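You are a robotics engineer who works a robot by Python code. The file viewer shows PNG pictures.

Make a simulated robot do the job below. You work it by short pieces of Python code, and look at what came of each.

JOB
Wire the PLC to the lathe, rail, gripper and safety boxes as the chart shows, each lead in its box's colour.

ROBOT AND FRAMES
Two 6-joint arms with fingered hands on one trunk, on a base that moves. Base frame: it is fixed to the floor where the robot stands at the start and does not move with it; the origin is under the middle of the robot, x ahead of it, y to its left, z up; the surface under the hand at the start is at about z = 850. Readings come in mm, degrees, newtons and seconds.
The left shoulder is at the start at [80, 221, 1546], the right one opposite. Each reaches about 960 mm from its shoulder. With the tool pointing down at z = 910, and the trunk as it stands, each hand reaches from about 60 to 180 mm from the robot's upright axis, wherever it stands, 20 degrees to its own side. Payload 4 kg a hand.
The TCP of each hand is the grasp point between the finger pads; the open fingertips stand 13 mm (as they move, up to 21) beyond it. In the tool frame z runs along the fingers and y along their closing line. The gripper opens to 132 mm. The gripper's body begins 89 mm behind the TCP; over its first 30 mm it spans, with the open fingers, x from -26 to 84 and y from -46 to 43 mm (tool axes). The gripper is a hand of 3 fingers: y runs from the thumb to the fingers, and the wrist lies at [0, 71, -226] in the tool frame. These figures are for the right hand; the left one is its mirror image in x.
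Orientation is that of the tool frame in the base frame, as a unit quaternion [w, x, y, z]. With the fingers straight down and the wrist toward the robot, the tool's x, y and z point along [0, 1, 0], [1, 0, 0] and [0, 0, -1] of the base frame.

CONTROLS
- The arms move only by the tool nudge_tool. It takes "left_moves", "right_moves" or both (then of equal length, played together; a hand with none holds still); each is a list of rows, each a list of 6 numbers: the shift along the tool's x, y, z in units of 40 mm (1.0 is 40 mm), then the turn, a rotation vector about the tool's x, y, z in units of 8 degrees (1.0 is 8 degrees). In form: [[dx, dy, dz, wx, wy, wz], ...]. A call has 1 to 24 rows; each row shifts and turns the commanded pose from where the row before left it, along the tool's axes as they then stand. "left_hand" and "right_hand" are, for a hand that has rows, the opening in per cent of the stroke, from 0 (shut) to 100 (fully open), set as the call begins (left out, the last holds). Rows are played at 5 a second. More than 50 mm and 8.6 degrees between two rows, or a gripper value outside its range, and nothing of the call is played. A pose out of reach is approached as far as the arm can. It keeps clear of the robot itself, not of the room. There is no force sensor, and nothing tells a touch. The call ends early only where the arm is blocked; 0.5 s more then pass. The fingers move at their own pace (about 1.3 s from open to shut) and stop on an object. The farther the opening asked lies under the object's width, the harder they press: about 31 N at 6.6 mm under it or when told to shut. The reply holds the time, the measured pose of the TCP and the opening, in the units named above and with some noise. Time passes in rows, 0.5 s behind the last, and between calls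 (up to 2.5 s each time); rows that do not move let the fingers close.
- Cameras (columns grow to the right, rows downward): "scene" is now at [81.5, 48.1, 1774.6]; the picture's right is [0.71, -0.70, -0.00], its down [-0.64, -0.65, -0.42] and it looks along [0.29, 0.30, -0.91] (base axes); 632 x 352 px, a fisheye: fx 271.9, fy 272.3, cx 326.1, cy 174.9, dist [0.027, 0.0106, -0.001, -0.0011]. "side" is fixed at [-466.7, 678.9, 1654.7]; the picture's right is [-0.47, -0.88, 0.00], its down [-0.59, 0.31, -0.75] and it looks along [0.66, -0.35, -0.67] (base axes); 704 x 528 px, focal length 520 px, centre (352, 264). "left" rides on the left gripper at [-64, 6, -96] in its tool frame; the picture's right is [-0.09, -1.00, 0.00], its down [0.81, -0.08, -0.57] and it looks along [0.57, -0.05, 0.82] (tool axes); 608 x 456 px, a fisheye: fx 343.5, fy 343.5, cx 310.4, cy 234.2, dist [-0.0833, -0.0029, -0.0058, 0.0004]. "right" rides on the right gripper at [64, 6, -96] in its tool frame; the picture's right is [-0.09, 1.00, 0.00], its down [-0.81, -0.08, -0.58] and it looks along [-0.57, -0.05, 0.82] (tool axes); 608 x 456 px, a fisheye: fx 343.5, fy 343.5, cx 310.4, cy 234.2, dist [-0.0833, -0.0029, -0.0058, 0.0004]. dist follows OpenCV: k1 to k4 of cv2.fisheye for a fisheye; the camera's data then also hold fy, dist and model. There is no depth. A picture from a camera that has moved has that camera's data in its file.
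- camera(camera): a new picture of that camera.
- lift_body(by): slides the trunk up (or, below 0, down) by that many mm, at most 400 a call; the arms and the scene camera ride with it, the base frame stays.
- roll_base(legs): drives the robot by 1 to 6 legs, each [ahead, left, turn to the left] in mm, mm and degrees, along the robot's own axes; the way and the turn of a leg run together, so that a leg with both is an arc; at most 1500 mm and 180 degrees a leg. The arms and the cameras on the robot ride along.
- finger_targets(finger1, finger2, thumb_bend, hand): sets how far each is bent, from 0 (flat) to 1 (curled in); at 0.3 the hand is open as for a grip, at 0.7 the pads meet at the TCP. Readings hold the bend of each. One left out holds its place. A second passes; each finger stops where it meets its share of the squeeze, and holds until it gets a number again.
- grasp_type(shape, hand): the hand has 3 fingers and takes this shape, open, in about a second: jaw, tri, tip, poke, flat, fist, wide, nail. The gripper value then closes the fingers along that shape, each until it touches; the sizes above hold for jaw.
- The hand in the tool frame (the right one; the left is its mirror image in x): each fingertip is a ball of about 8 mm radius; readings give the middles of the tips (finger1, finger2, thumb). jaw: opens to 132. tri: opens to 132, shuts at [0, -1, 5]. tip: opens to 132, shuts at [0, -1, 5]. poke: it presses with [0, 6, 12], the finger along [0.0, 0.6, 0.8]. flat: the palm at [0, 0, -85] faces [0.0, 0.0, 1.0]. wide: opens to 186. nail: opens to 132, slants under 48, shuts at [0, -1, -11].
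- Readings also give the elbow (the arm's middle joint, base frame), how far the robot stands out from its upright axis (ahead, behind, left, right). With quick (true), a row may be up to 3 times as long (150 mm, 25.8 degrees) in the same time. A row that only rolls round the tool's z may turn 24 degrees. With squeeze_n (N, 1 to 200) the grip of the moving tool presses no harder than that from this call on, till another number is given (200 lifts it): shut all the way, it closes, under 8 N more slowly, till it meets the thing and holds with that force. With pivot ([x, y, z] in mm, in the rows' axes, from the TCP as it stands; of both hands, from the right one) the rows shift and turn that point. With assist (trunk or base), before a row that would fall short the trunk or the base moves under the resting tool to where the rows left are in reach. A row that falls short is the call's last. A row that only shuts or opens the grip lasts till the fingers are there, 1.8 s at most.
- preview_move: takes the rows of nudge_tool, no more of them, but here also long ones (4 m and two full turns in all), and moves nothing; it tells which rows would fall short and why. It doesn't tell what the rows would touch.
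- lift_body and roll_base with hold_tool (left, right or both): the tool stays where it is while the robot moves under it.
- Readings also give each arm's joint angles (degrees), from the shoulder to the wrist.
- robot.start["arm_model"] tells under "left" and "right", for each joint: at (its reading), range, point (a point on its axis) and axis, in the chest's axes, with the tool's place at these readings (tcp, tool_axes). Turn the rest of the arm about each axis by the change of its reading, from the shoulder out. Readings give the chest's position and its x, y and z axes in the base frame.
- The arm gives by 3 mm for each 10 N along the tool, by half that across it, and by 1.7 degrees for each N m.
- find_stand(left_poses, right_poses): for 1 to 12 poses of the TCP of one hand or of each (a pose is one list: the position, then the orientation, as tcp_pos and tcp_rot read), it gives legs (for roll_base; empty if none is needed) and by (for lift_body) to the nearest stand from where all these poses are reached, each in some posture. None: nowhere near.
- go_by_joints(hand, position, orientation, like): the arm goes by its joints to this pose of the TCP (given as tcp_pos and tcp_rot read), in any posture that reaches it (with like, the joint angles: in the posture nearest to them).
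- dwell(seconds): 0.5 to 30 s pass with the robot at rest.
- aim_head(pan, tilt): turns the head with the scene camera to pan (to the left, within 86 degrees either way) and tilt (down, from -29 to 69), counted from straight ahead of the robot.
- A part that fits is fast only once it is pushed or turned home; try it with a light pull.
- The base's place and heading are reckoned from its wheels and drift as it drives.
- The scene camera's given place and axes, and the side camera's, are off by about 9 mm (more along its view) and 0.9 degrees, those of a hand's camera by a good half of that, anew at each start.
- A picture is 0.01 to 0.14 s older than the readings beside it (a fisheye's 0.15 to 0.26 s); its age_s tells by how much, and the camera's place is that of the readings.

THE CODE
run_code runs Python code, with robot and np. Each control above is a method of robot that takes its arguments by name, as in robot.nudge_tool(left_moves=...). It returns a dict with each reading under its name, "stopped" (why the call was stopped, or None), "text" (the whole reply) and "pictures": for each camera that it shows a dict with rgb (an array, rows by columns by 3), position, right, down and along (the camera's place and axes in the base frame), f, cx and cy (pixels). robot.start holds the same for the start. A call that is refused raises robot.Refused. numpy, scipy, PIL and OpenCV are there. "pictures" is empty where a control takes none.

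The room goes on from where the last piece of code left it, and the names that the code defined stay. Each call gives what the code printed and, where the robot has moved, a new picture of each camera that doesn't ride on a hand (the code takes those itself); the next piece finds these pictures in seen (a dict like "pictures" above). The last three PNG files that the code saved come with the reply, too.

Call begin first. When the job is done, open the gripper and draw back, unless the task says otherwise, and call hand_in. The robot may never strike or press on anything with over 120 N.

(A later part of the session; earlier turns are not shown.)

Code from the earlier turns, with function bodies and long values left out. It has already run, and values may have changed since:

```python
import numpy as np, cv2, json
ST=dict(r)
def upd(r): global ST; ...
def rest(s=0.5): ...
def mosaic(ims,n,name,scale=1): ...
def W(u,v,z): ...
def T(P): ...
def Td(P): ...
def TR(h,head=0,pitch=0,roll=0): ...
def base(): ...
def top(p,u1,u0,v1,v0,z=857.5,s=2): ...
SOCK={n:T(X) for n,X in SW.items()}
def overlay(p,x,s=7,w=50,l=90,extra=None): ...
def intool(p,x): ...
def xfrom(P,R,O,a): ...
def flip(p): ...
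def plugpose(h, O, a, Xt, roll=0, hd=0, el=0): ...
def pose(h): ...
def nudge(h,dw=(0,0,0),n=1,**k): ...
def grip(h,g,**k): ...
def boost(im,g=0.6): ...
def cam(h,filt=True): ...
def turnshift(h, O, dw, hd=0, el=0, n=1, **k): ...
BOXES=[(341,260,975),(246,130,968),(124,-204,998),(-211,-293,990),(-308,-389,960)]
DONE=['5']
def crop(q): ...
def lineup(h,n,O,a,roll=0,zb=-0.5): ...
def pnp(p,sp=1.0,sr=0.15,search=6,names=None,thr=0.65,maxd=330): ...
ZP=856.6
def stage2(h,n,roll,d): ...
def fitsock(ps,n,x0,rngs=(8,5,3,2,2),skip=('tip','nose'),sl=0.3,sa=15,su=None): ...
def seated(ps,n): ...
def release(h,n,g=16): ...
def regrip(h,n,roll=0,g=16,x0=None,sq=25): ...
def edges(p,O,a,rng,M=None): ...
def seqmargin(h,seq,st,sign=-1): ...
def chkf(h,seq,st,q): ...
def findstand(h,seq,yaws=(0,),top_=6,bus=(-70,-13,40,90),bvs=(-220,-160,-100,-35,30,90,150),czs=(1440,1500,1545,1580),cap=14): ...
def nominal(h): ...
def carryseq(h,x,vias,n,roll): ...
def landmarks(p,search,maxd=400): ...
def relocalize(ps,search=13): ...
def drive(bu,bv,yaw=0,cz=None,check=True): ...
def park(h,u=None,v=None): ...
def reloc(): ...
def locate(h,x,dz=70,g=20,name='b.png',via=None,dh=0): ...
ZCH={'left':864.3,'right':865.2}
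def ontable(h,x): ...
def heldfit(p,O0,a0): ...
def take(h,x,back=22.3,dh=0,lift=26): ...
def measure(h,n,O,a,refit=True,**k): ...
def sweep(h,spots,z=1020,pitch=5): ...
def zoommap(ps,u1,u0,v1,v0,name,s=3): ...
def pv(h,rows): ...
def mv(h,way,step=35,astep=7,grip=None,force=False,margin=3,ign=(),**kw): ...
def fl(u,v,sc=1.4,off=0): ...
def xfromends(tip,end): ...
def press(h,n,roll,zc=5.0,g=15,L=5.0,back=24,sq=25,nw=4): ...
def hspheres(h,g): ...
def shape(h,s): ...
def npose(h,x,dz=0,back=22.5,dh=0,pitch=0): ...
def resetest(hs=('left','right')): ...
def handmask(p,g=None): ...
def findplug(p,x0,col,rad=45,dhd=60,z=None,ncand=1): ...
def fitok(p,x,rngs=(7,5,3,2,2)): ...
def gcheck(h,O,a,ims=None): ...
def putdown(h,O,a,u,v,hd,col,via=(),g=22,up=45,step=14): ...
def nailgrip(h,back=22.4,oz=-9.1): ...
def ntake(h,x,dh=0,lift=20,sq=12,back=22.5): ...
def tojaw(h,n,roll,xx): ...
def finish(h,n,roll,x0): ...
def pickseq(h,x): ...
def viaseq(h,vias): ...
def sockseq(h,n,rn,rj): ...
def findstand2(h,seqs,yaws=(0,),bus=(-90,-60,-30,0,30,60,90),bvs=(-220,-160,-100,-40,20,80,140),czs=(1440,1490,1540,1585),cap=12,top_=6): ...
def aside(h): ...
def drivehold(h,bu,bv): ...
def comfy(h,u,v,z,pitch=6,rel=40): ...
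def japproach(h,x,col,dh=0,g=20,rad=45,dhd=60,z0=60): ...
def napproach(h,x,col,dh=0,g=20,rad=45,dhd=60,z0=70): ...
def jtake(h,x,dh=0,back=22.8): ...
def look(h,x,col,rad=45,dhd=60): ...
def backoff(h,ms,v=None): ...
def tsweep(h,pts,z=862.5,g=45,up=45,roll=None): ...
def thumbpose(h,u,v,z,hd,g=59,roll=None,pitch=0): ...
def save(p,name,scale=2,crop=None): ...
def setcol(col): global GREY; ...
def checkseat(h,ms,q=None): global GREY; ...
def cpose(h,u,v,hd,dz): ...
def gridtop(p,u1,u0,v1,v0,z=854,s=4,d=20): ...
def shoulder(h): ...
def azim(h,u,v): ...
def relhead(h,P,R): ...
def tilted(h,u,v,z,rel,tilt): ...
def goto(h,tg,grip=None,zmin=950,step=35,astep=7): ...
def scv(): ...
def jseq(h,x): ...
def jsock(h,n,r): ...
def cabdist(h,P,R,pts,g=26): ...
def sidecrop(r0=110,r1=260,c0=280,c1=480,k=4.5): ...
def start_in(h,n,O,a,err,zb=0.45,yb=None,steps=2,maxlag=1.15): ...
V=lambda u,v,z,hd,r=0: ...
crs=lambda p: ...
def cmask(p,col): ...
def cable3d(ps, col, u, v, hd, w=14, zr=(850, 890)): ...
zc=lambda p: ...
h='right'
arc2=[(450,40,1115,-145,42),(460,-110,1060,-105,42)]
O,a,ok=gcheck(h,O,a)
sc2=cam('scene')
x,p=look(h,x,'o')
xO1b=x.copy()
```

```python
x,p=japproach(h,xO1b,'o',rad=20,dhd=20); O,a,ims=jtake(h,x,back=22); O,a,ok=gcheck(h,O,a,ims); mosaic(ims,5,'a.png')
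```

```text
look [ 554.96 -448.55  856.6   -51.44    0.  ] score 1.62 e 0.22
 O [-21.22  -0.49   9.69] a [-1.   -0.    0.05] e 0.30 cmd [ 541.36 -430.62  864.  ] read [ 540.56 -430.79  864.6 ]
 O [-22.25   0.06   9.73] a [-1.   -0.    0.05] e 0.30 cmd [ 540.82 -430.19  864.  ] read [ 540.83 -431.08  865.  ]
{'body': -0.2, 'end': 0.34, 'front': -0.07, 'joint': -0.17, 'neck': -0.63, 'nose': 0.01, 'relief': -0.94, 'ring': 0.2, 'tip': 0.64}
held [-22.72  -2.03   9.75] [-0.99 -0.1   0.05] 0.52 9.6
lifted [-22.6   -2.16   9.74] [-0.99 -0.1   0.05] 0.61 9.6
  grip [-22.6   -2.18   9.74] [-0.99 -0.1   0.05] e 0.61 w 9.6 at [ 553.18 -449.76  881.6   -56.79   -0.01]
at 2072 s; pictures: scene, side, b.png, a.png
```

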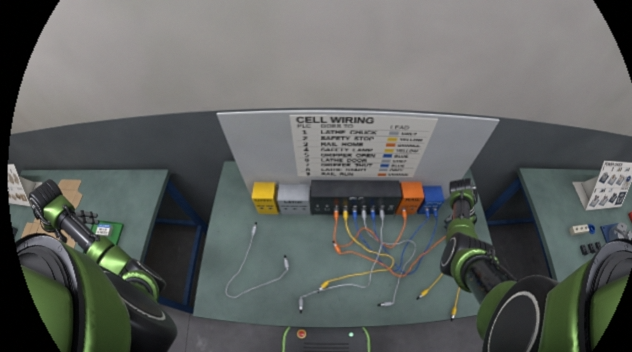

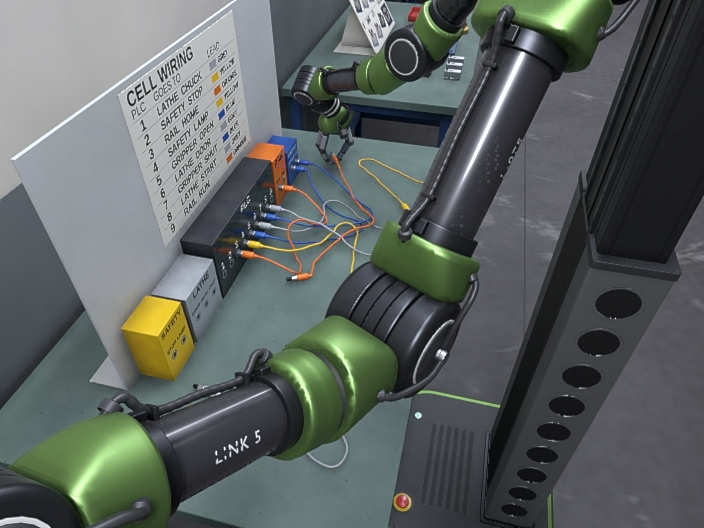

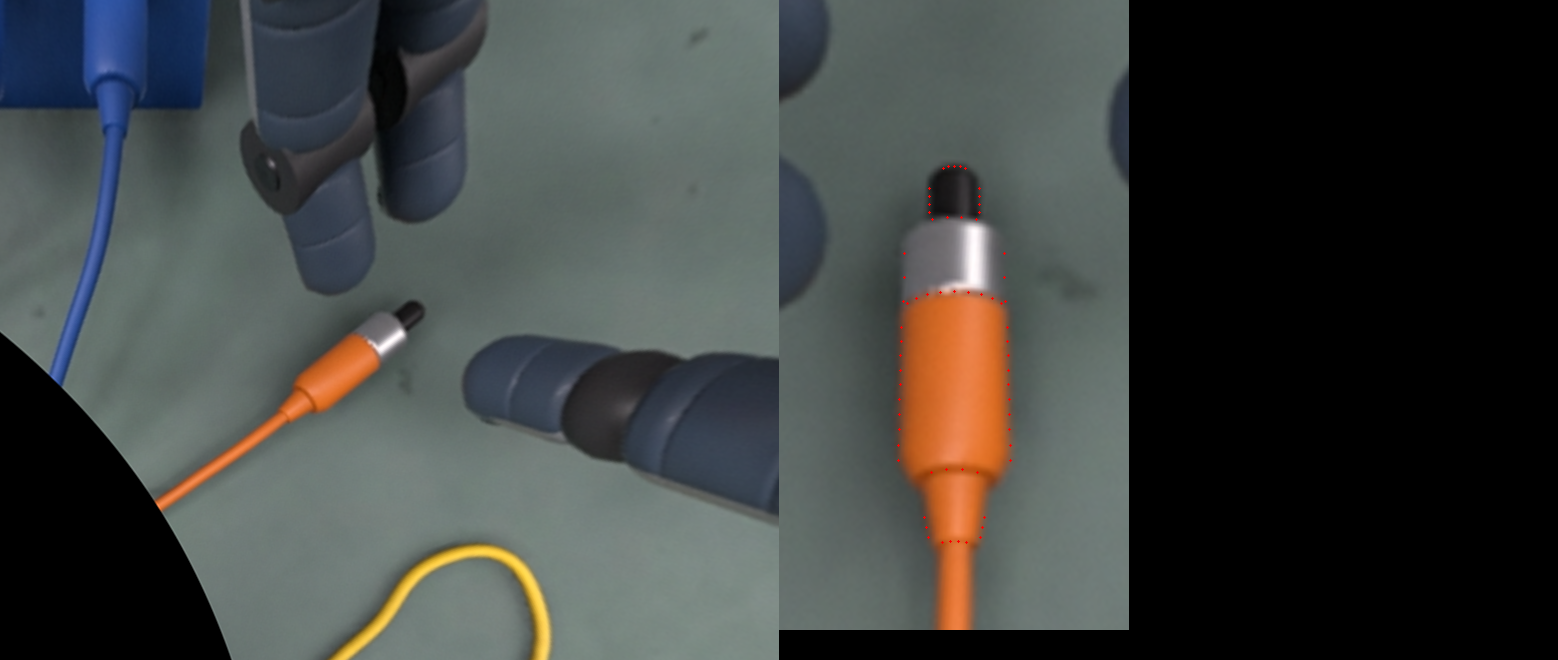

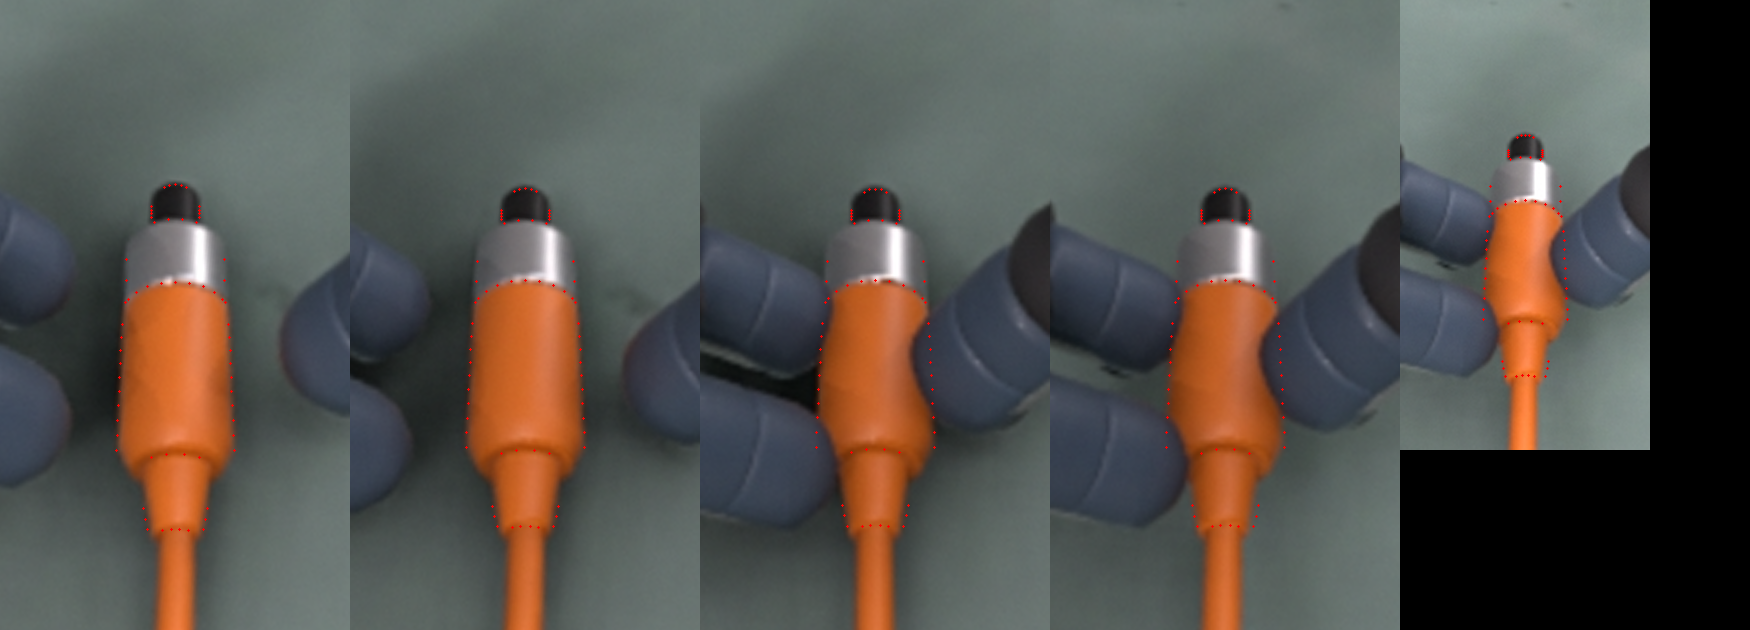

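```python
def setdown_jaw(h,col,up=30,g=19):
    P,R=pose(h); nudge(h,(0,0,ZCH[h]-T(P)[2]+0.3),n=4,contact=True); grip(h,g); rest(1.0); nudge(h,(0,0,up),n=4,contact=True); rest(1.0); resetest([h])
xl=xfrom(*pose(h),O,a); setdown_jaw(h,'o'); x,p=look(h,[xl[0],xl[1],ZP,xl[3],0],'o',25,25)
O,a,ims=jtake(h,x,back=20.8); O,a,ok=gcheck(h,O,a,ims); mosaic(ims,5,'a.png')
```

```text
look [ 552.11 -449.88  856.6   -57.57    0.  ] score 1.53 e 0.35
Traceback (most recent call last):
  File "code245", line 4, in <module>
    O,a,ims=jtake(h,x,back=20.8); O,a,ok=gcheck(h,O,a,ims); mosaic(ims,5,'a.png')
            ~~~~~^^^^^^^^^^^^^^^
  File "code138", line 39, in jtake
    ims.append(overlay(p,x)); O,a,im=take(h,x,back=back,dh=dh)
                                     ~~~~^^^^^^^^^^^^^^^^^^^^^
  File "code76", line 13, in take
    mv(h,(P,R),step=4,contact=True,margin=0); rest()
    ~~^^^^^^^^^^^^^^^^^^^^^^^^^^^^^^^^^^^^^^
  File "code80", line 7, in mv
    if (m<0.5 or j>25) and not force: raise RuntimeError(f'path bad margin {m} jump {j} {q}')
                                      ^^^^^^^^^^^^^^^^^^^^^^^^^^^^^^^^^^^^^^^^^^^^^^^^^^^^^^^
RuntimeError: path bad margin -99 jump 999 [ 25.2  34.9   0.   25.9 -34.4 -83.8 -45.4]
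at 2082 s; pictures: scene, side
```

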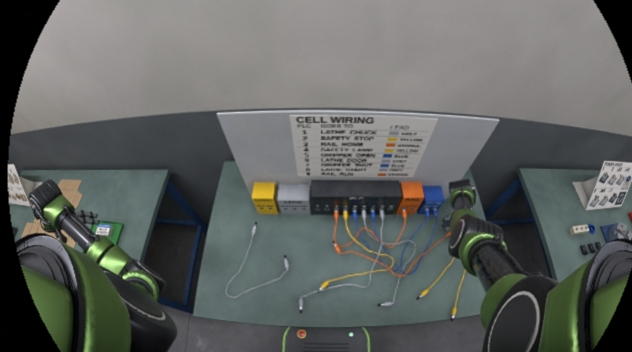

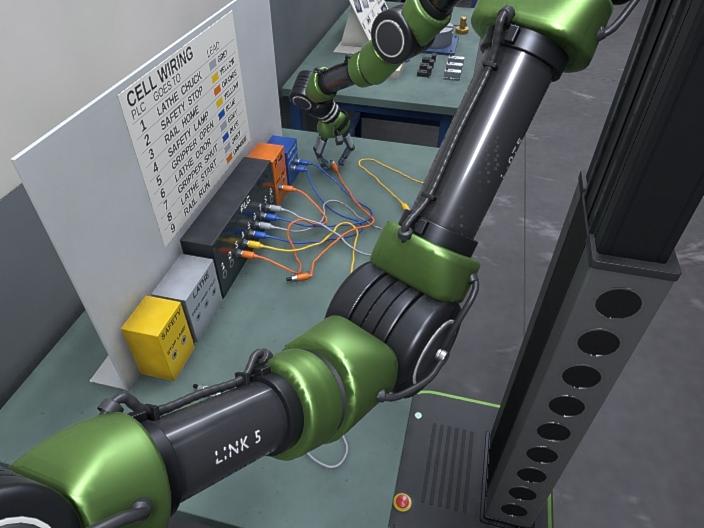

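```python
nudge(h,(0,0,45),n=3); upd(robot.lift_body(by=-35,hold_tool=h)); rest(1); resetest(); print(base())
print(seqmargin(h,jseq(h,x)+[plugpose(h,*nominal(h),[560,-400,935],10,hd=-25),plugpose(h,*nominal(h),[565,-300,940],18,hd=-5)]+jsock(h,'RUN',20),ST))
x,p=look(h,x,'o',20,20); O,a,ims=jtake(h,x,back=20.8); O,a,ok=gcheck(h,O,a,ims); mosaic(ims,5,'a.png')
```

```text
[  42.69   64.27   -0.06 1551.6 ]
(np.float64(13.131995227384323), array([  25.07,   24.72,    0.  ,   57.72,  -35.33, -101.87,  -58.01]))
look [ 554.19 -450.42  856.6   -57.58    0.  ] score 1.60 e 0.25
 O [-20.95  -1.06   9.74] a [-1.    0.01  0.05] e 0.32 cmd [ 542.27 -431.29  864.  ] read [ 543.21 -430.29  865.1 ]
{'body': -0.29, 'end': -0.56, 'front': -0.24, 'joint': -0.12, 'neck': -0.83, 'nose': -0.0, 'relief': -1.04, 'ring': -0.21, 'tip': 0.58}
held [-20.66  -1.68   9.72] [-1.   -0.06  0.05] 0.52 11.7
lifted [-20.59  -1.65   9.72] [-1.   -0.06  0.05] 0.61 11.4
  grip [-20.59  -1.64   9.72] [-1.   -0.06  0.05] e 0.60 w 11.4 at [ 551.95 -449.73  880.56  -61.13    0.11]
at 2095 s; pictures: scene, side, a.png
```

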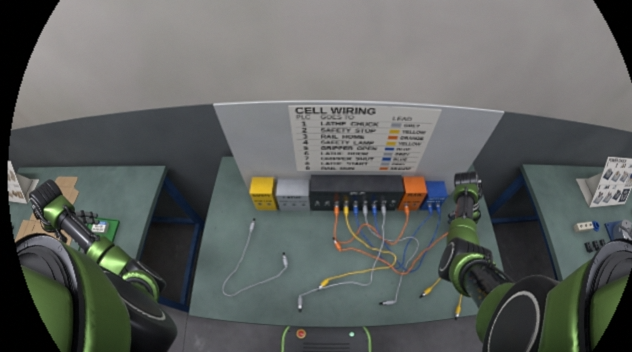

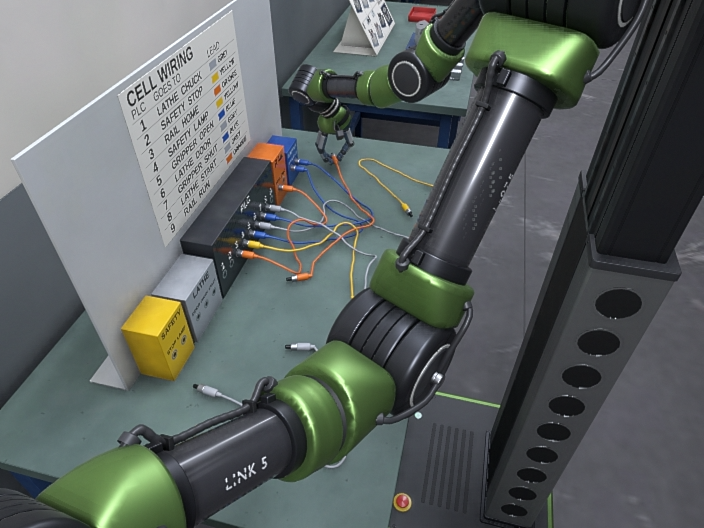

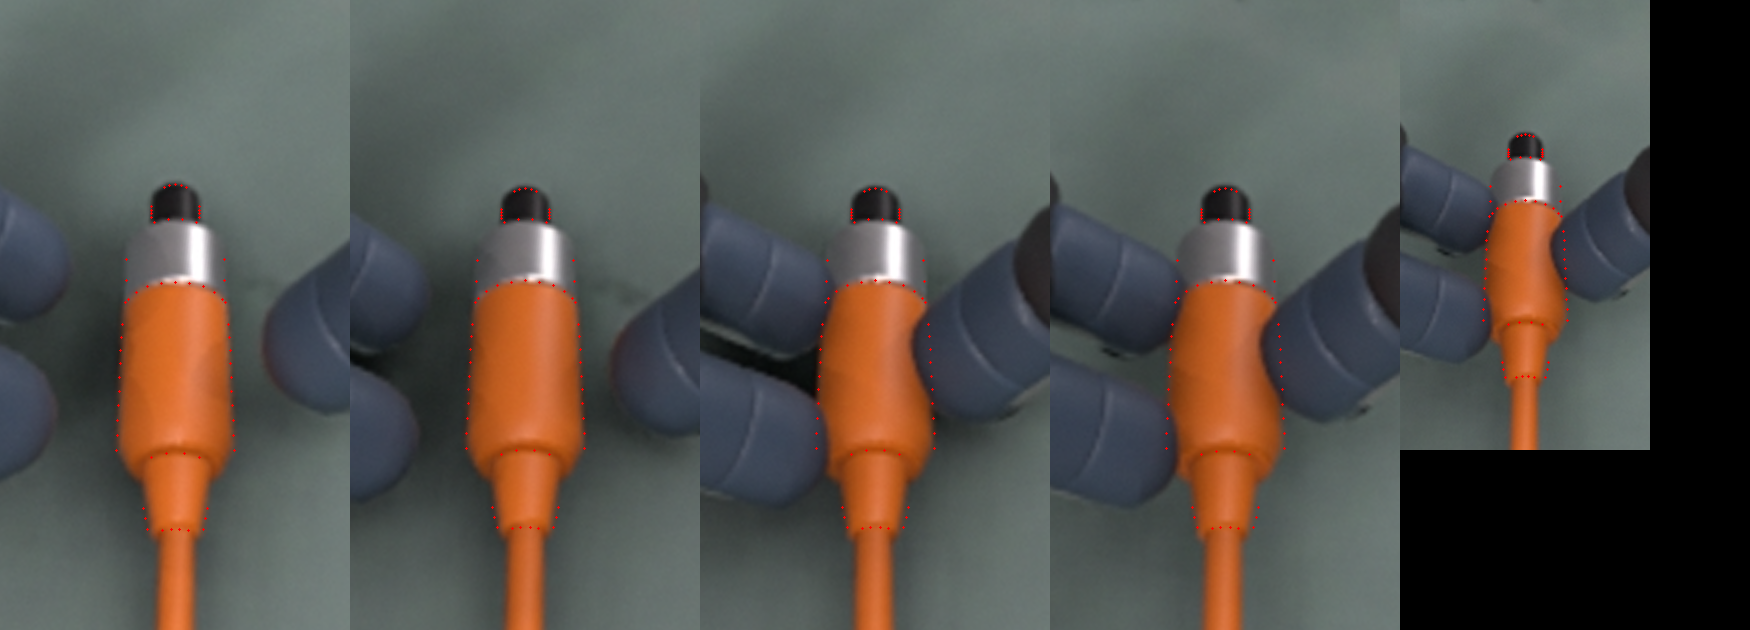

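```python
n='RUN'; roll=20
mv(h,[V(555,-430,925,-40,5),V(562,-380,945,-20,12)],step=10,astep=4); O,a,ok=gcheck(h,O,a)
if ok:
    mv(h,[V(566,-295,945,-3,18),plugpose(h,O,a,SOCK[n]+[-60,-2,14],roll)],step=10,astep=4); ims=[]; O,a,ok=gcheck(h,O,a,ims)
    mosaic([flip(cam(h))]+ims,2,'a.png')
```

```text
grip [-20.61  -1.54   9.74] [-1.   -0.07  0.05] e 0.55 w 11.0 at [ 561.7  -380.16  944.6   -20.34    0.09]
  grip [-20.5   -1.68   9.68] [-1.   -0.07  0.05] e 0.68 w 11.0 at [ 572.97 -271.74  915.17   -0.     -0.11]
at 2102 s; pictures: scene, side, a.png
```

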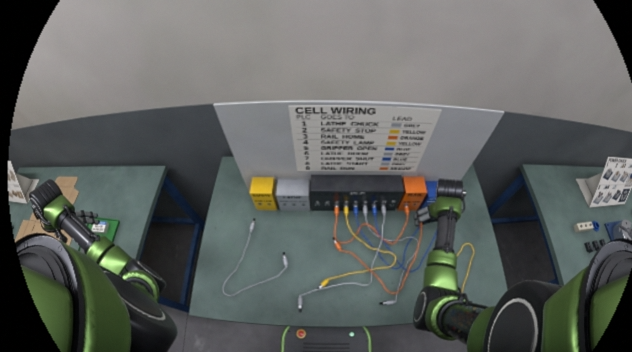

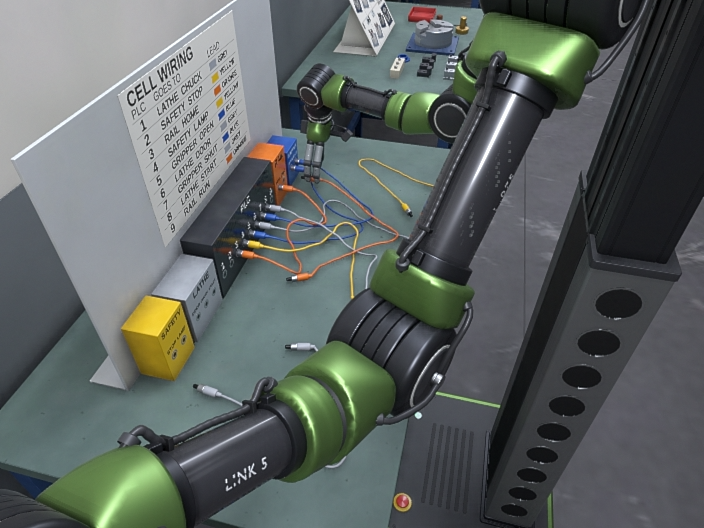

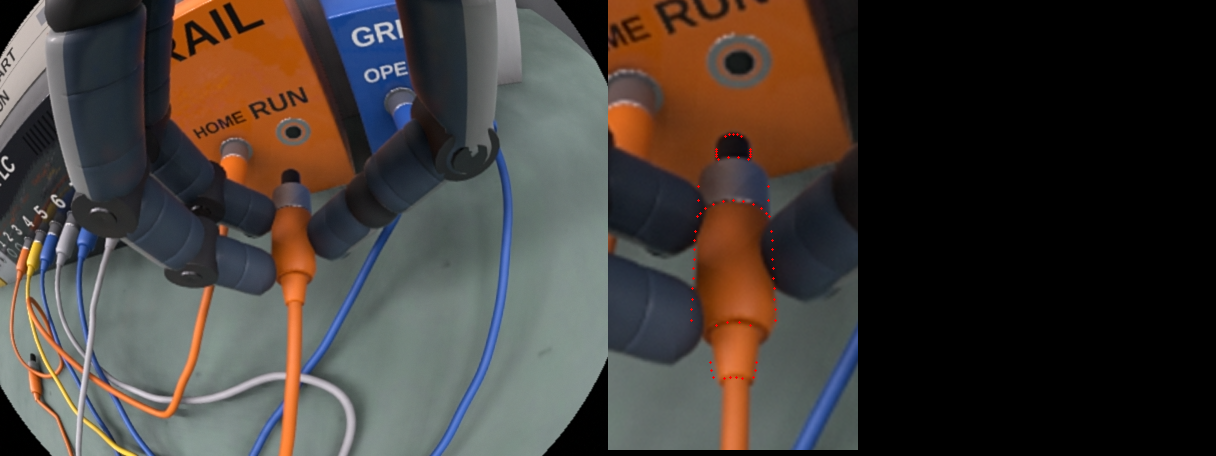

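```python
def start_in(h,n,O,a,err,cands=((0.8,0),(1.6,0),(0,0),(2.4,0),(0.8,0.7),(0.8,-0.7),(-0.8,0)),maxlag=1.1,**k):
    ims=[]; R=pose(h)[1]; up=Td(-R[:,2])[1:]; up/=np.linalg.norm(up); side=np.array([up[1],-up[0]])
    for t,s in cands:
        g=up*t+side*s; print('  try',t,s)
        for i in range(3):
            turnshift(h,O,[-16.3-err[0],g[0]-err[1],g[1]-err[2]],n=2,contact=True); rest(); q,x,err,O,a=measure(h,n,O,a,sp=2)
            if abs(g[0]-err[1])<0.4 and abs(g[1]-err[2])<0.4: break
        free=xfrom(q['P'],q['R'],O,a)-xfrom(*pose(h),O,a); st=-14.4-err[0]
        for i in range(5):
            nudge(h,(st,0,0),n=2,contact=True); rest(); q,x,err,O2,a2=measure(h,n,O,a,sp=2); ims.append(crop(q))
            d=xfrom(q['P'],q['R'],O,a)-xfrom(*pose(h),O,a)-free; print('    lag',d); st=1.2; u=xfrom(q['P'],q['R'],O,a)[0]-SOCK[n][0]
            if abs(O2[0])<abs(O[0])-1.0: print('SLIPPING'); nudge(h,(d[0]-0.3,0,0),contact=True); return q,x,err,O,a,ims,free
            if u>-11.4: return q,x,err,O,a,ims,free
            if -d[0]>maxlag: break
        if u>-12.4: return q,x,err,O,a,ims,free
        nudge(h,(d[0]-2,0,0),n=2,contact=True); rest(); q,x,err,O,a=measure(h,n,O,a,sp=2)
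    return q,x,err,O,a,ims,free
q,x,err,O,a,ims=lineup(h,n,O,a,roll,zb=0.7); q,x,err,O,a,im2,free=start_in(h,n,O,a,err); mosaic(ims[-1:]+im2[-2:],3,'a.png')
```

```text
RUN err [-42.83  -1.64   1.37   2.19   0.26] O [-20.2   -1.54   9.71] a [-0.04  0.06] e 0.75 ['RUN', 't5', 't6', 't7', 'tHOME', 'tRUN'] (array([-0.28, -2.64,  0.24]), 0.08, array([0.26, 0.33, 0.31])) w 11.6
RUN err [-25.31   0.39   0.22  -1.48   0.09] O [-20.4   -1.68   9.67] a [-0.06  0.05] e 0.77 ['RUN', 't6', 't7', 'tRUN'] (array([ 0.18, -2.1 ,  0.31]), 0.05, array([0.27, 0.34, 0.33])) w 11.8
RUN err [-16.62  -0.45   0.71  -0.07  -0.04] O [-20.42  -1.46   9.75] a [-0.06  0.06] e 0.72 ['t6', 't7', 'tRUN'] (array([ 0.62, -2.15,  0.07]), 0.03, array([0.27, 0.45, 0.35])) w 11.8
  try 0.8 0
RUN err [-16.44  -0.51   0.55  -0.09  -0.05] O [-20.43  -1.47   9.75] a [-0.06  0.05] e 0.75 ['t6', 't7', 'tRUN'] (array([ 0.61, -2.28, -0.11]), 0.04, array([0.27, 0.45, 0.35])) w 11.8
RUN err [-13.16  -0.12   0.59   0.24   0.03] O [-20.41  -1.46   9.76] a [-0.06  0.06] e 0.76 ['RUN', 't6', 't7', 'tRUN'] (array([ 1.52, -2.6 , -0.14]), 0.37, array([0.38, 0.49, 0.48])) w 11.8
    lag [1.25 0.38 0.05 0.28 0.08]
RUN err [-12.72  -0.3    1.22  -0.02   0.03] O [-20.44  -1.5    9.74] a [-0.06  0.05] e 1.04 ['RUN', 't6', 't7', 't8', 'tRUN'] (array([ 0.73, -2.62,  0.17]), 0.15, array([0.24, 0.35, 0.35])) w 11.8
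    lag [0.47 0.25 0.67 0.11 0.08]
RUN err [-12.47   0.13   1.    -0.4    0.02] O [-19.67  -0.82   9.93] a [-0.07  0.05] e 1.06 ['RUN', 't6', 't7', 't8', 'tRUN'] (array([ 0.75, -2.73,  0.06]), 0.3, array([0.29, 0.36, 0.39])) w 10.5
    lag [0.32 0.01 0.45 0.17 0.07]
RUN err [-11.67   0.08   0.76  -1.71  -0.03] O [-19.35  -1.63   9.61] a [-0.09  0.04] e 0.91 ['RUN', 't6', 't7', 't8', 'tRUN'] (array([ 0.75, -2.16,  0.02]), 0.1, array([0.21, 0.32, 0.32])) w 10.9
    lag [0.2  0.83 0.22 0.1  0.03]
SLIPPING
at 2113 s; pictures: scene, side, a.png
```

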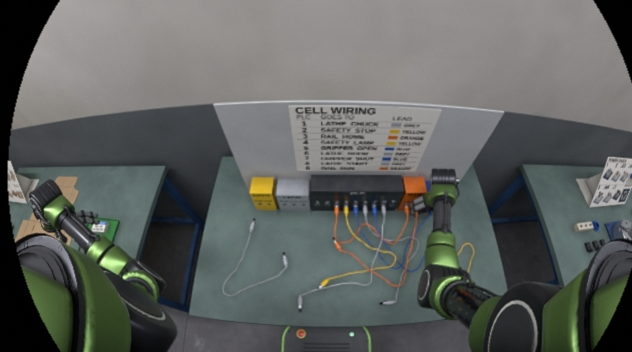

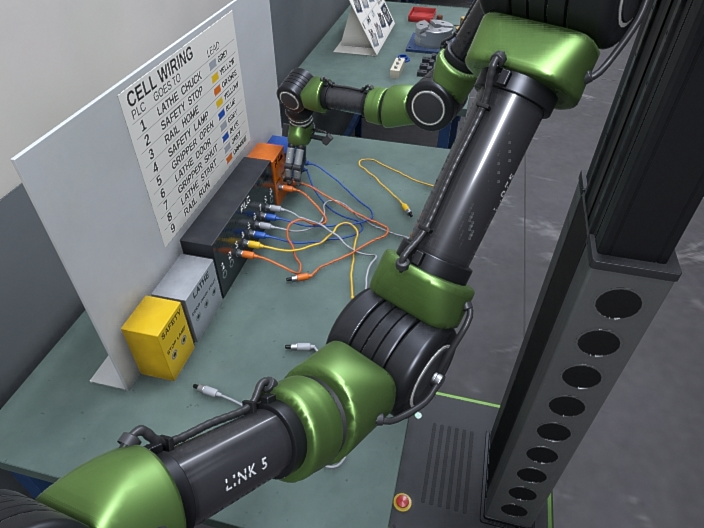

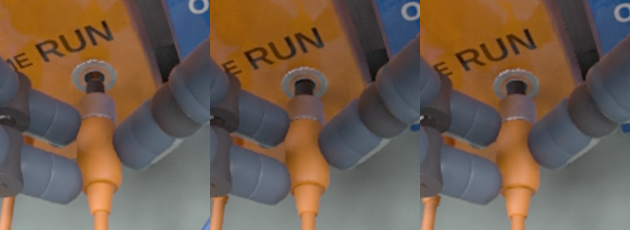

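```python
rest(); q,o,inf=pnp(cam(h),names=[m for m in SOCK if m not in DONE and m!=n],sp=2); print(list(o),inf,ST[h+'_grip_width']); ims=[]
for u0 in(-12,-10):
    xx,e,E=fitsock([q],n,np.r_[SOCK[n]+[u0,0,0],0,1],rngs=(4,3,2,2),skip=('tip','body'),sl=0.3,sa=3); print(xx-np.r_[SOCK[n],0,0],e,intool(q,xx)); ims.append(boost(overlay(q,xx,s=9)))
mosaic(ims+[cv2.resize(flip(q)[110:330,200:400],None,fx=4,fy=4,interpolation=cv2.INTER_CUBIC)],3,'a.png')
```

```text
['t6', 't7', 't8', 'tRUN'] {'d': array([ 0.46, -2.23,  0.26]), 'r': array([ 0.02, -0.  ,  0.  ]), 'rms': 0.05, 'sd': array([0.22, 0.39, 0.32])} 10.9
[-9.83  0.4  -0.54 -2.44  3.26] 0.34373117526069347 (array([-21.37,  -1.86,  11.33]), array([-1.  , -0.08, -0.01]))
[-9.83  0.41 -0.54 -2.44  3.26] 0.3436941647450602 (array([-21.37,  -1.86,  11.33]), array([-1.  , -0.08, -0.01]))
at 2114 s; pictures: scene, side, a.png
```

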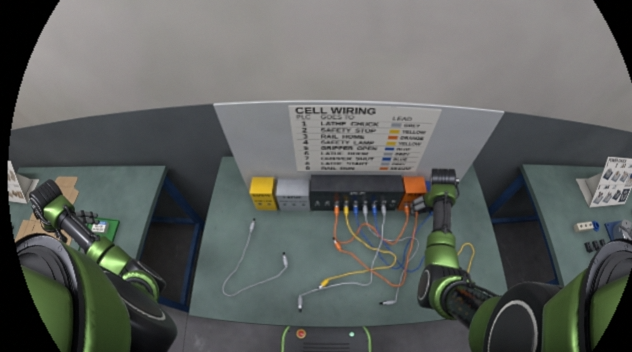

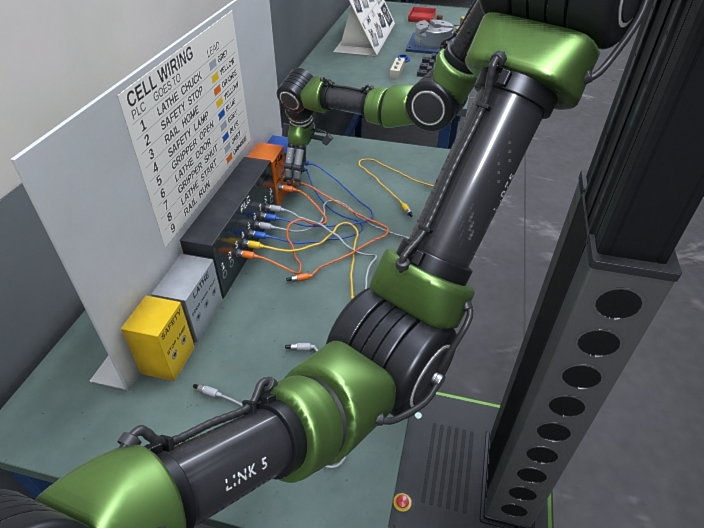

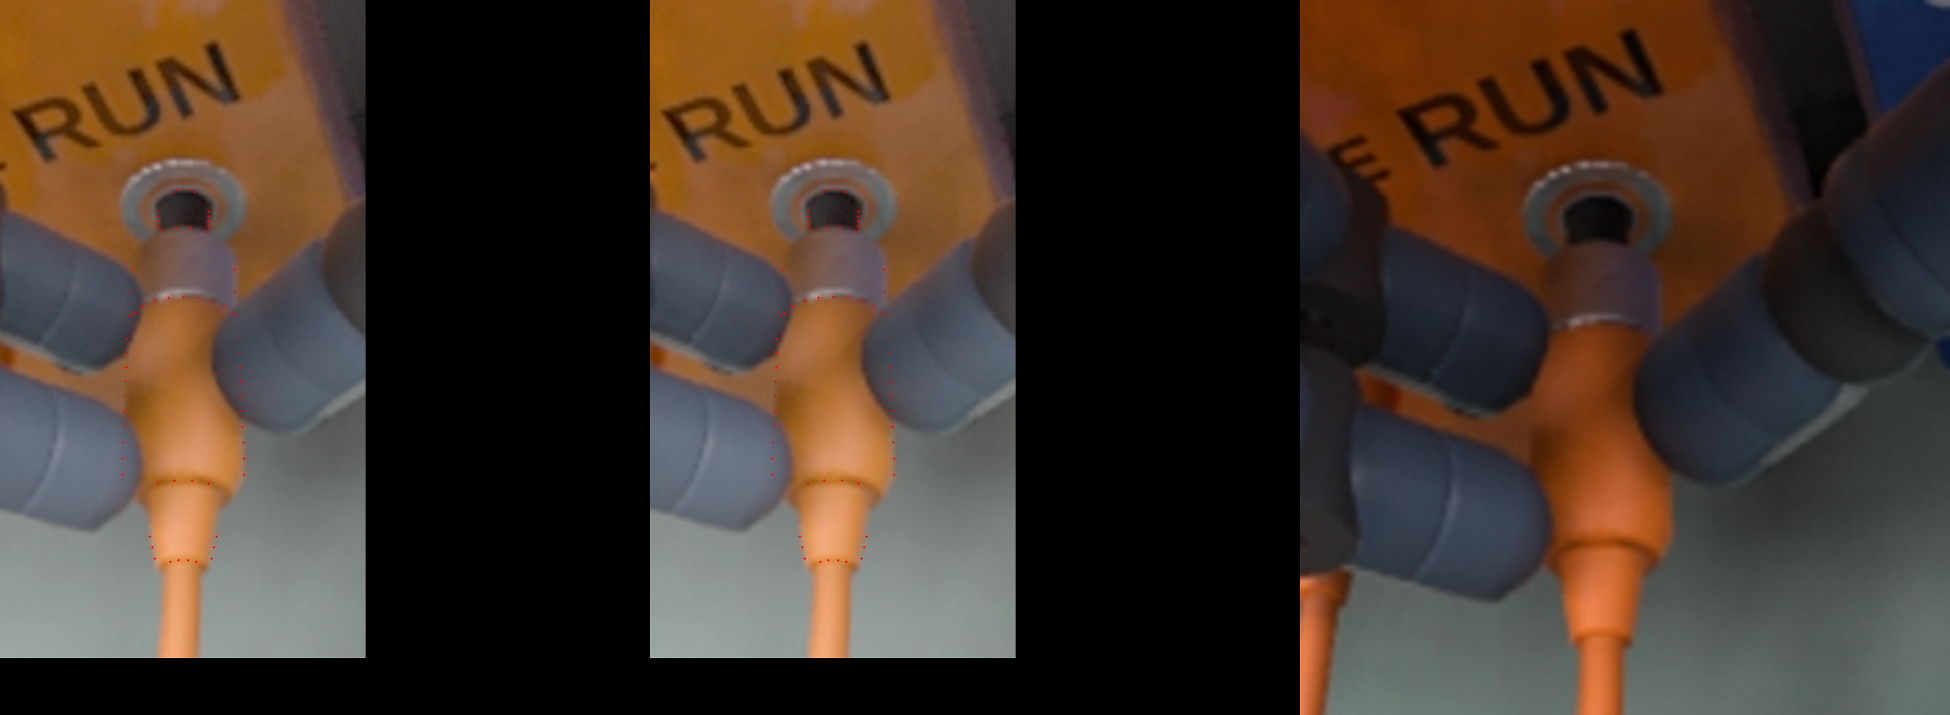

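```python
def insock(h,n,xx):
    rest(); q,o,inf=pnp(cam(h),names=[m for m in SOCK if m not in DONE and m!=n],sp=2)
    xx,e,E=fitsock([q],n,xx,rngs=(4,3,2,2),skip=('tip','body'),sl=0.3,sa=4); O,a=intool(q,xx)
    print('  in',xx-np.r_[SOCK[n],0,0],'e %.2f'%e,'O',O,'a',a[1:],'off',Td(q['P']-pose(h)[0]),'w',ST[h+'_grip_width']); return q,xx,O,a
def creep(h,n,xx,goal=-7.3,steps=5,st=1.0):
    q,xx,O,a=insock(h,n,xx); O0=O.copy(); ims=[]
    for i in range(steps):
        if xx[0]-SOCK[n][0]>goal: break
        turnshift(h,O+a*(SOCK[n][0]-xx[0]+1),[st,0,0],-np.clip(xx[3],-2,2)*0.7,-np.clip(xx[4]-0.5,-2,2)*0.7,n=2,contact=True)
        y=xx.copy(); y[0]+=st*0.7; q,xx,O,a=insock(h,n,y); ims.append(boost(overlay(q,xx,s=6)))
        if abs(O[0])<abs(O0[0])-1.3 or O[2]>O0[2]+1.2 or ST[h+'_grip_width']<9: print('creeping out'); break
    return q,xx,O,a,ims
q,xx,O,a,ims=creep(h,n,xx); mosaic(ims,5,'a.png')
```

```text
in [-9.73  0.41 -0.6  -2.52  3.43] e 0.35 O [-21.45  -1.88  11.38] a [-0.08 -0.02] off [ 0.57 -1.79  0.74] w 10.9
  in [-10.72   0.06   0.14  -0.93  -0.92] e 0.27 O [-19.92  -1.6   11.  ] a [-0.09  0.03] off [ 0.19 -1.94  0.9 ] w 0.0
creeping out
at 2116 s; pictures: scene, side, a.png
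```

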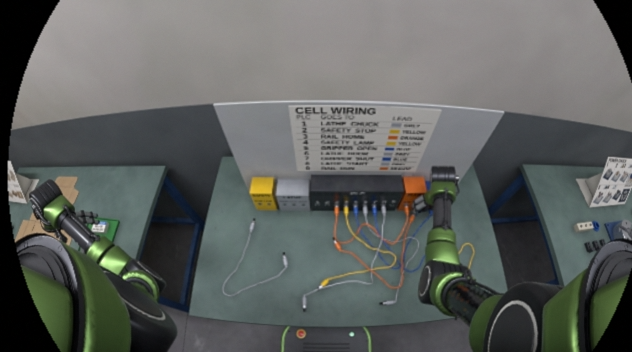

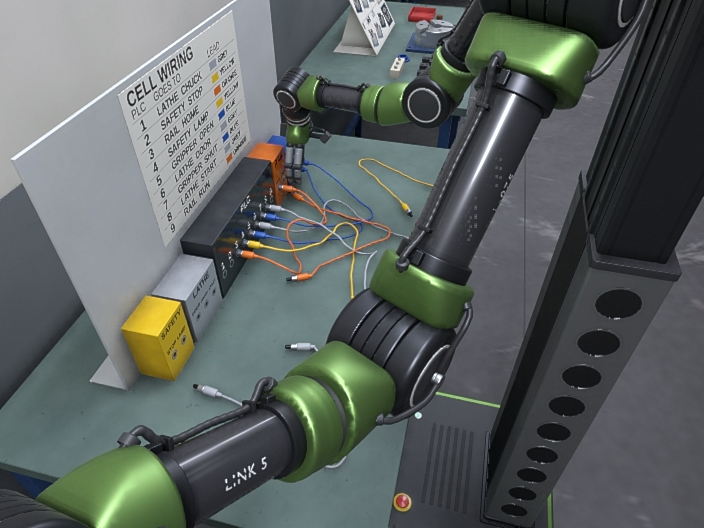

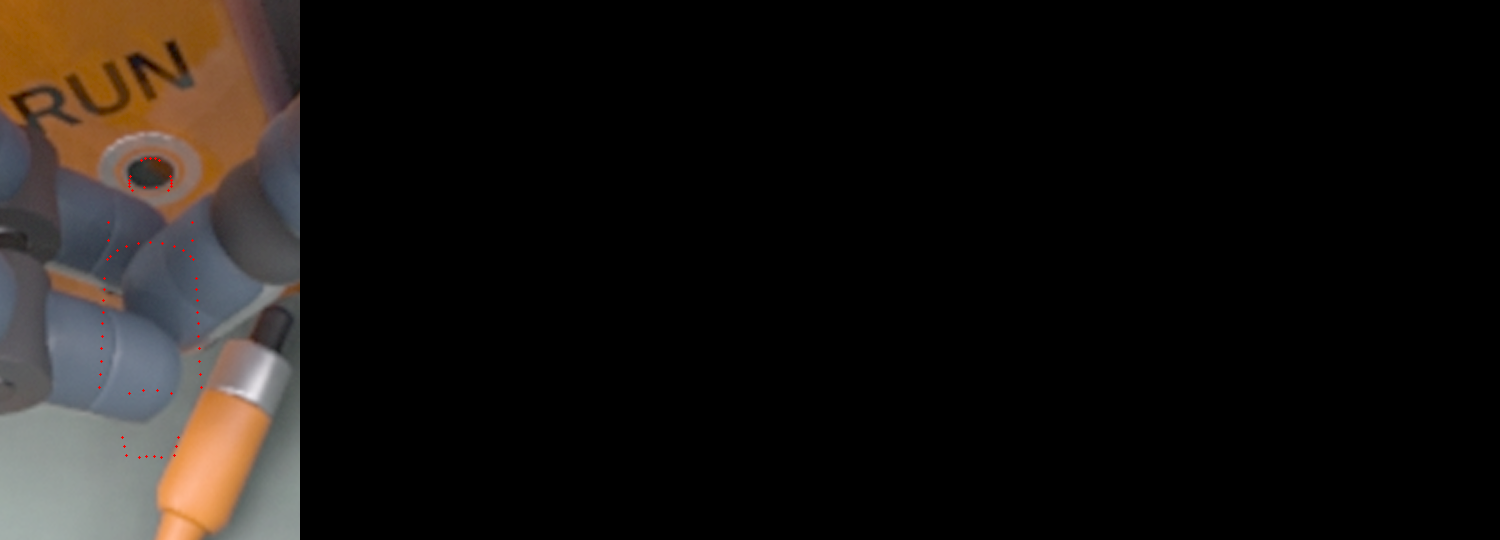

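```python
nudge(h,(-22,-6,25),n=3); mv(h,(W(545,-280,975),TR(h,0,5)),step=20); grip(h,100); rest(1); p=cam(h); p['g']=132; pp=[p]
for u,v in((480,-330),(470,-210)):
    mv(h,(W(u,v,975),TR(h,0 if v<-300 else 15,5))); rest(); p=cam(h); p['g']=132; pp.append(p)
relocalize(pp); zoommap(pp,660,380,-100,-460,'a.png',s=4.2); mosaic([flip(p) for p in pp],3,'b.png'); print(BOXES)
```

```text
reloc [10, 8, 10] [-0.11  1.63] -0.06 rms 0.39
reloc [10, 8, 10] [-0.  0.] 0.0 rms 0.38
[(341, 260, 975), (246, 130, 968), (124, -204, 998), (-211, -293, 990), (-308, -389, 960)]
at 2123 s; pictures: scene, side, a.png, b.png
```

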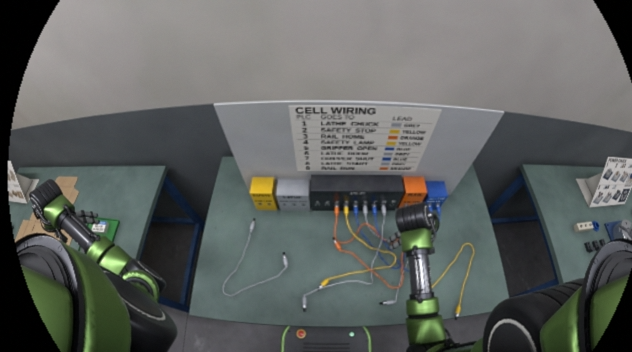

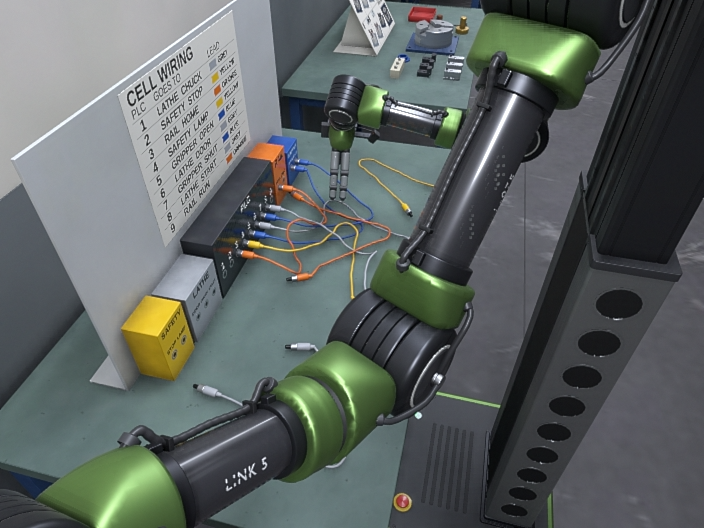

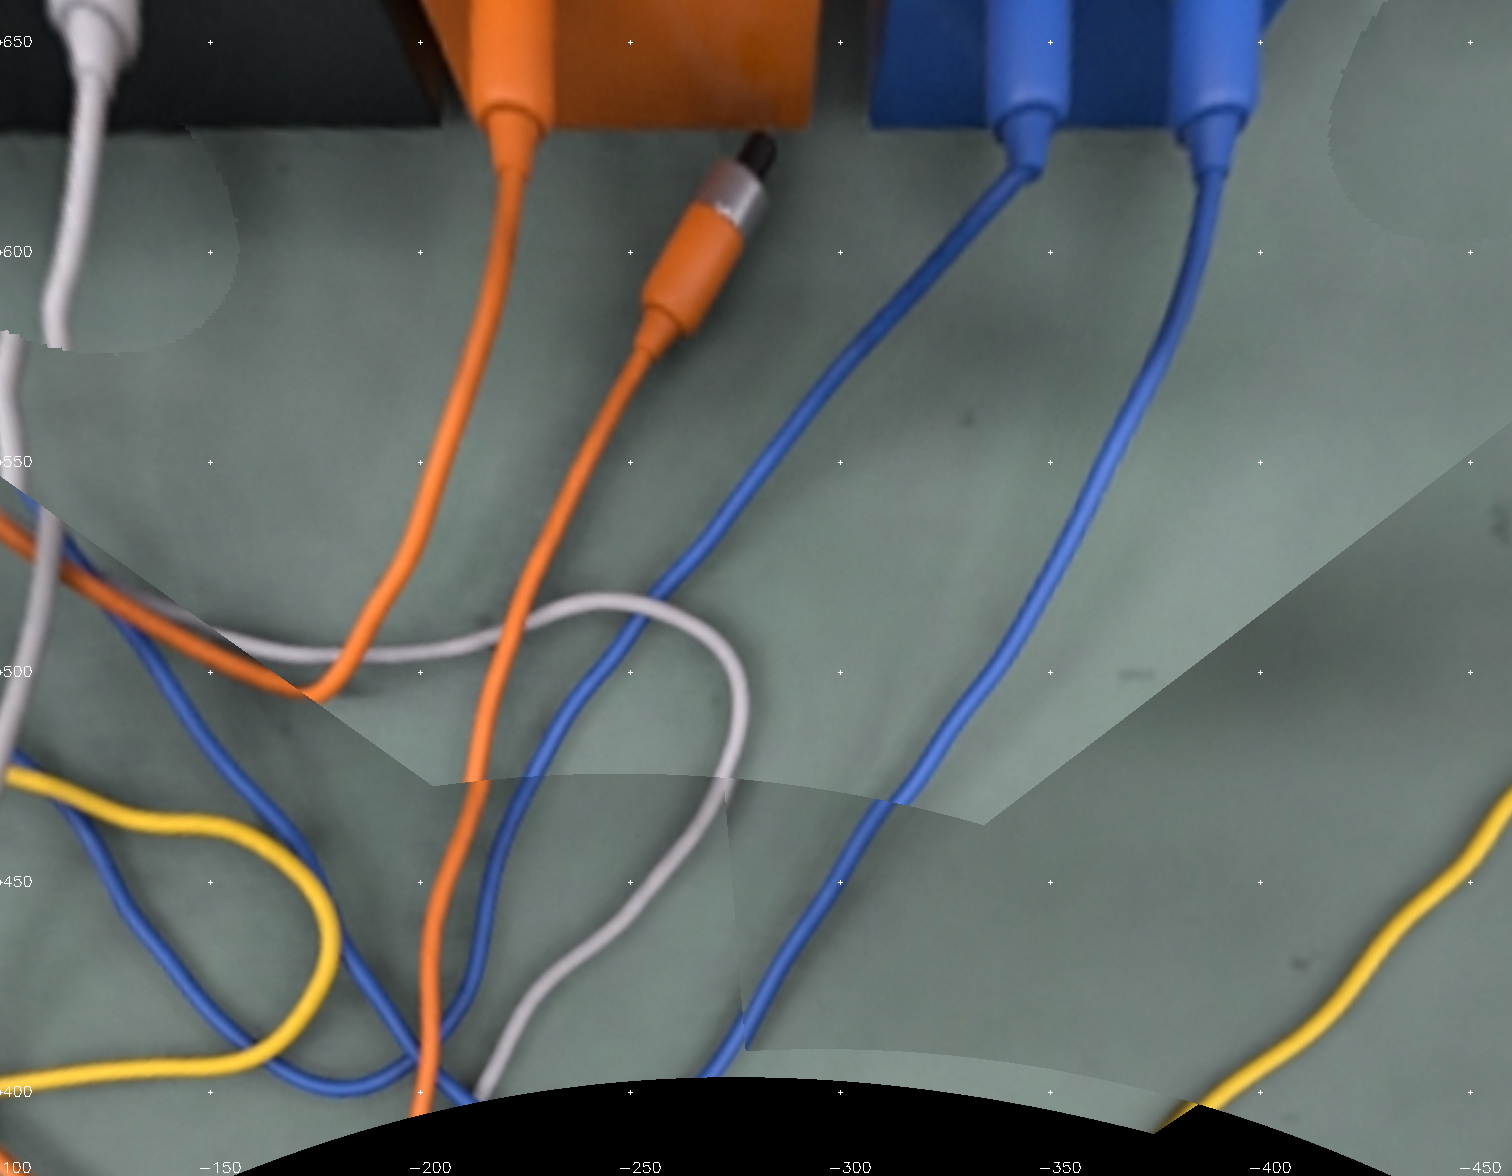

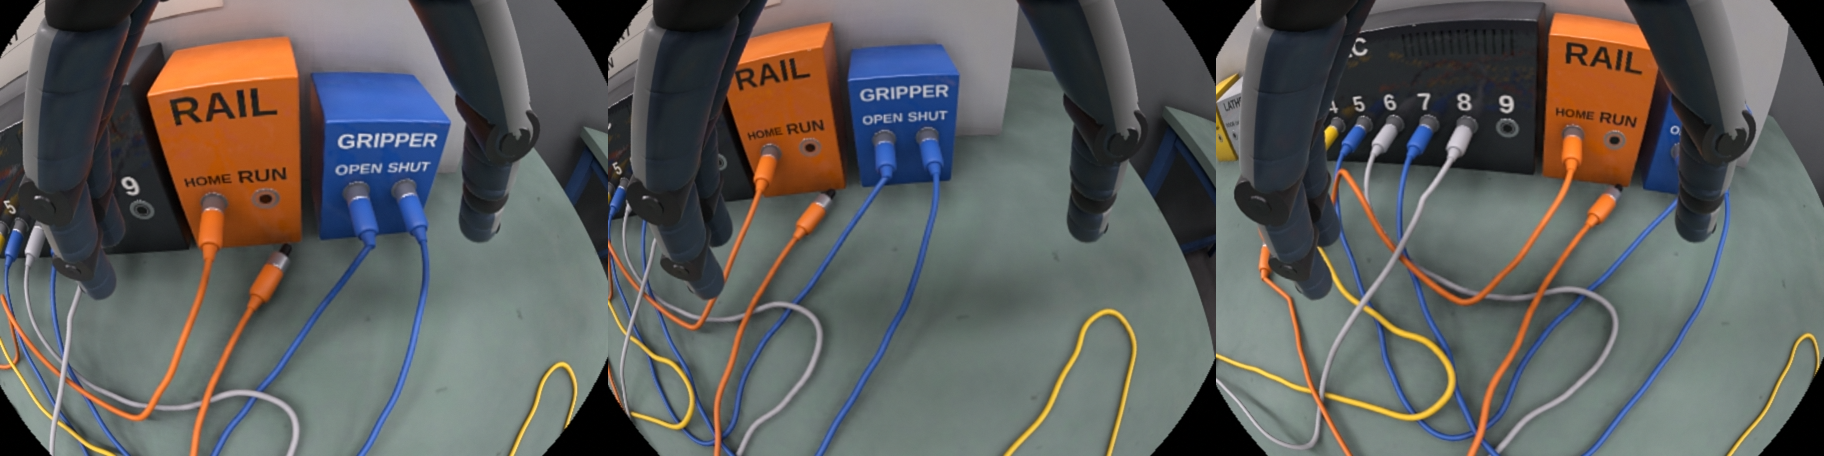

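```python
for u,v,hd in((565,-248,-28),(550,-240,-27),(535,-232,-25),(520,-225,-20),(500,-219,-15),(480,-214,-12),(460,-209,-15),(440,-203,-5)): print(cable3d(pp,'o',u,v,hd,w=8))
print('O2'); 
for u,v,hd in((560,-218,-15),(540,-210,-20),(520,-198,-28)): print(cable3d(pp,'o',u,v,hd,w=10,zr=(850,905)))
print('B1')
for u,v,hd in((560,-295,-38),(540,-274,-36),(520,-258,-38)): print(cable3d(pp,'b',u,v,hd,w=12,zr=(850,905)))
```

```text
[ 565.2 -247.7  854.8    3.     0.7]
[ 550.1 -239.8  854.8    3.     0.7]
[ 534.7 -232.6  854.6    2.9    0.8]
[ 519.6 -226.1  855.6    3.3    0.8]
[ 499.8 -219.9  857.8    3.5    0.8]
[ 479.7 -215.5  858.4    3.1    0.8]
code232:11: RuntimeWarning: invalid value encountered in scalar divide
  k=sc>0.7*sc.max(); s0=(S_[k]*sc[k]).sum()/sc[k].sum(); z0=(Z_[k]*sc[k]).sum()/sc[k].sum()
numpy/_core/_methods.py:222: RuntimeWarning: Degrees of freedom <= 0 for slice
  ret = _var(a, axis=axis, dtype=dtype, out=out, ddof=ddof,
numpy/_core/_methods.py:180: RuntimeWarning: invalid value encountered in divide
  arrmean = um.true_divide(arrmean, div, out=arrmean,
numpy/_core/_methods.py:214: RuntimeWarning: invalid value encountered in scalar divide
  ret = ret.dtype.type(ret / rcount)
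[nan nan nan nan  0.]
[nan nan nan nan  0.]
O2
[ 558.2 -224.8  890.4    3.5    0.7]
[ 538.4 -214.4  882.3    3.6    0.7]
[ 521.7 -194.8  858.4    2.6    0. ]
B1
[ 560.6 -294.3  867.9    4.2    0.7]
[ 539.3 -275.   856.4    3.7    0.7]
[ 519.5 -258.7  855.4    2.2    0.6]
at 2123 s; pictures: none, as the robot has not moved
```

```python
pq=[]
for u,v,hd in((400,-250,20),(340,-200,30),(400,-90,50),(330,-100,60)):
    try: mv(h,(W(u,v,965),TR(h,hd,5))); rest(); p=cam(h); p['g']=132; pq.append(p)
    except RuntimeError as e: print(str(e)[:150])
zoommap(pq,560,240,80,-300,'a.png',s=4.2); mosaic([flip(p) for p in pq],2,'b.png')
```

```text
at 2130 s; pictures: scene, side, a.png, b.png
```

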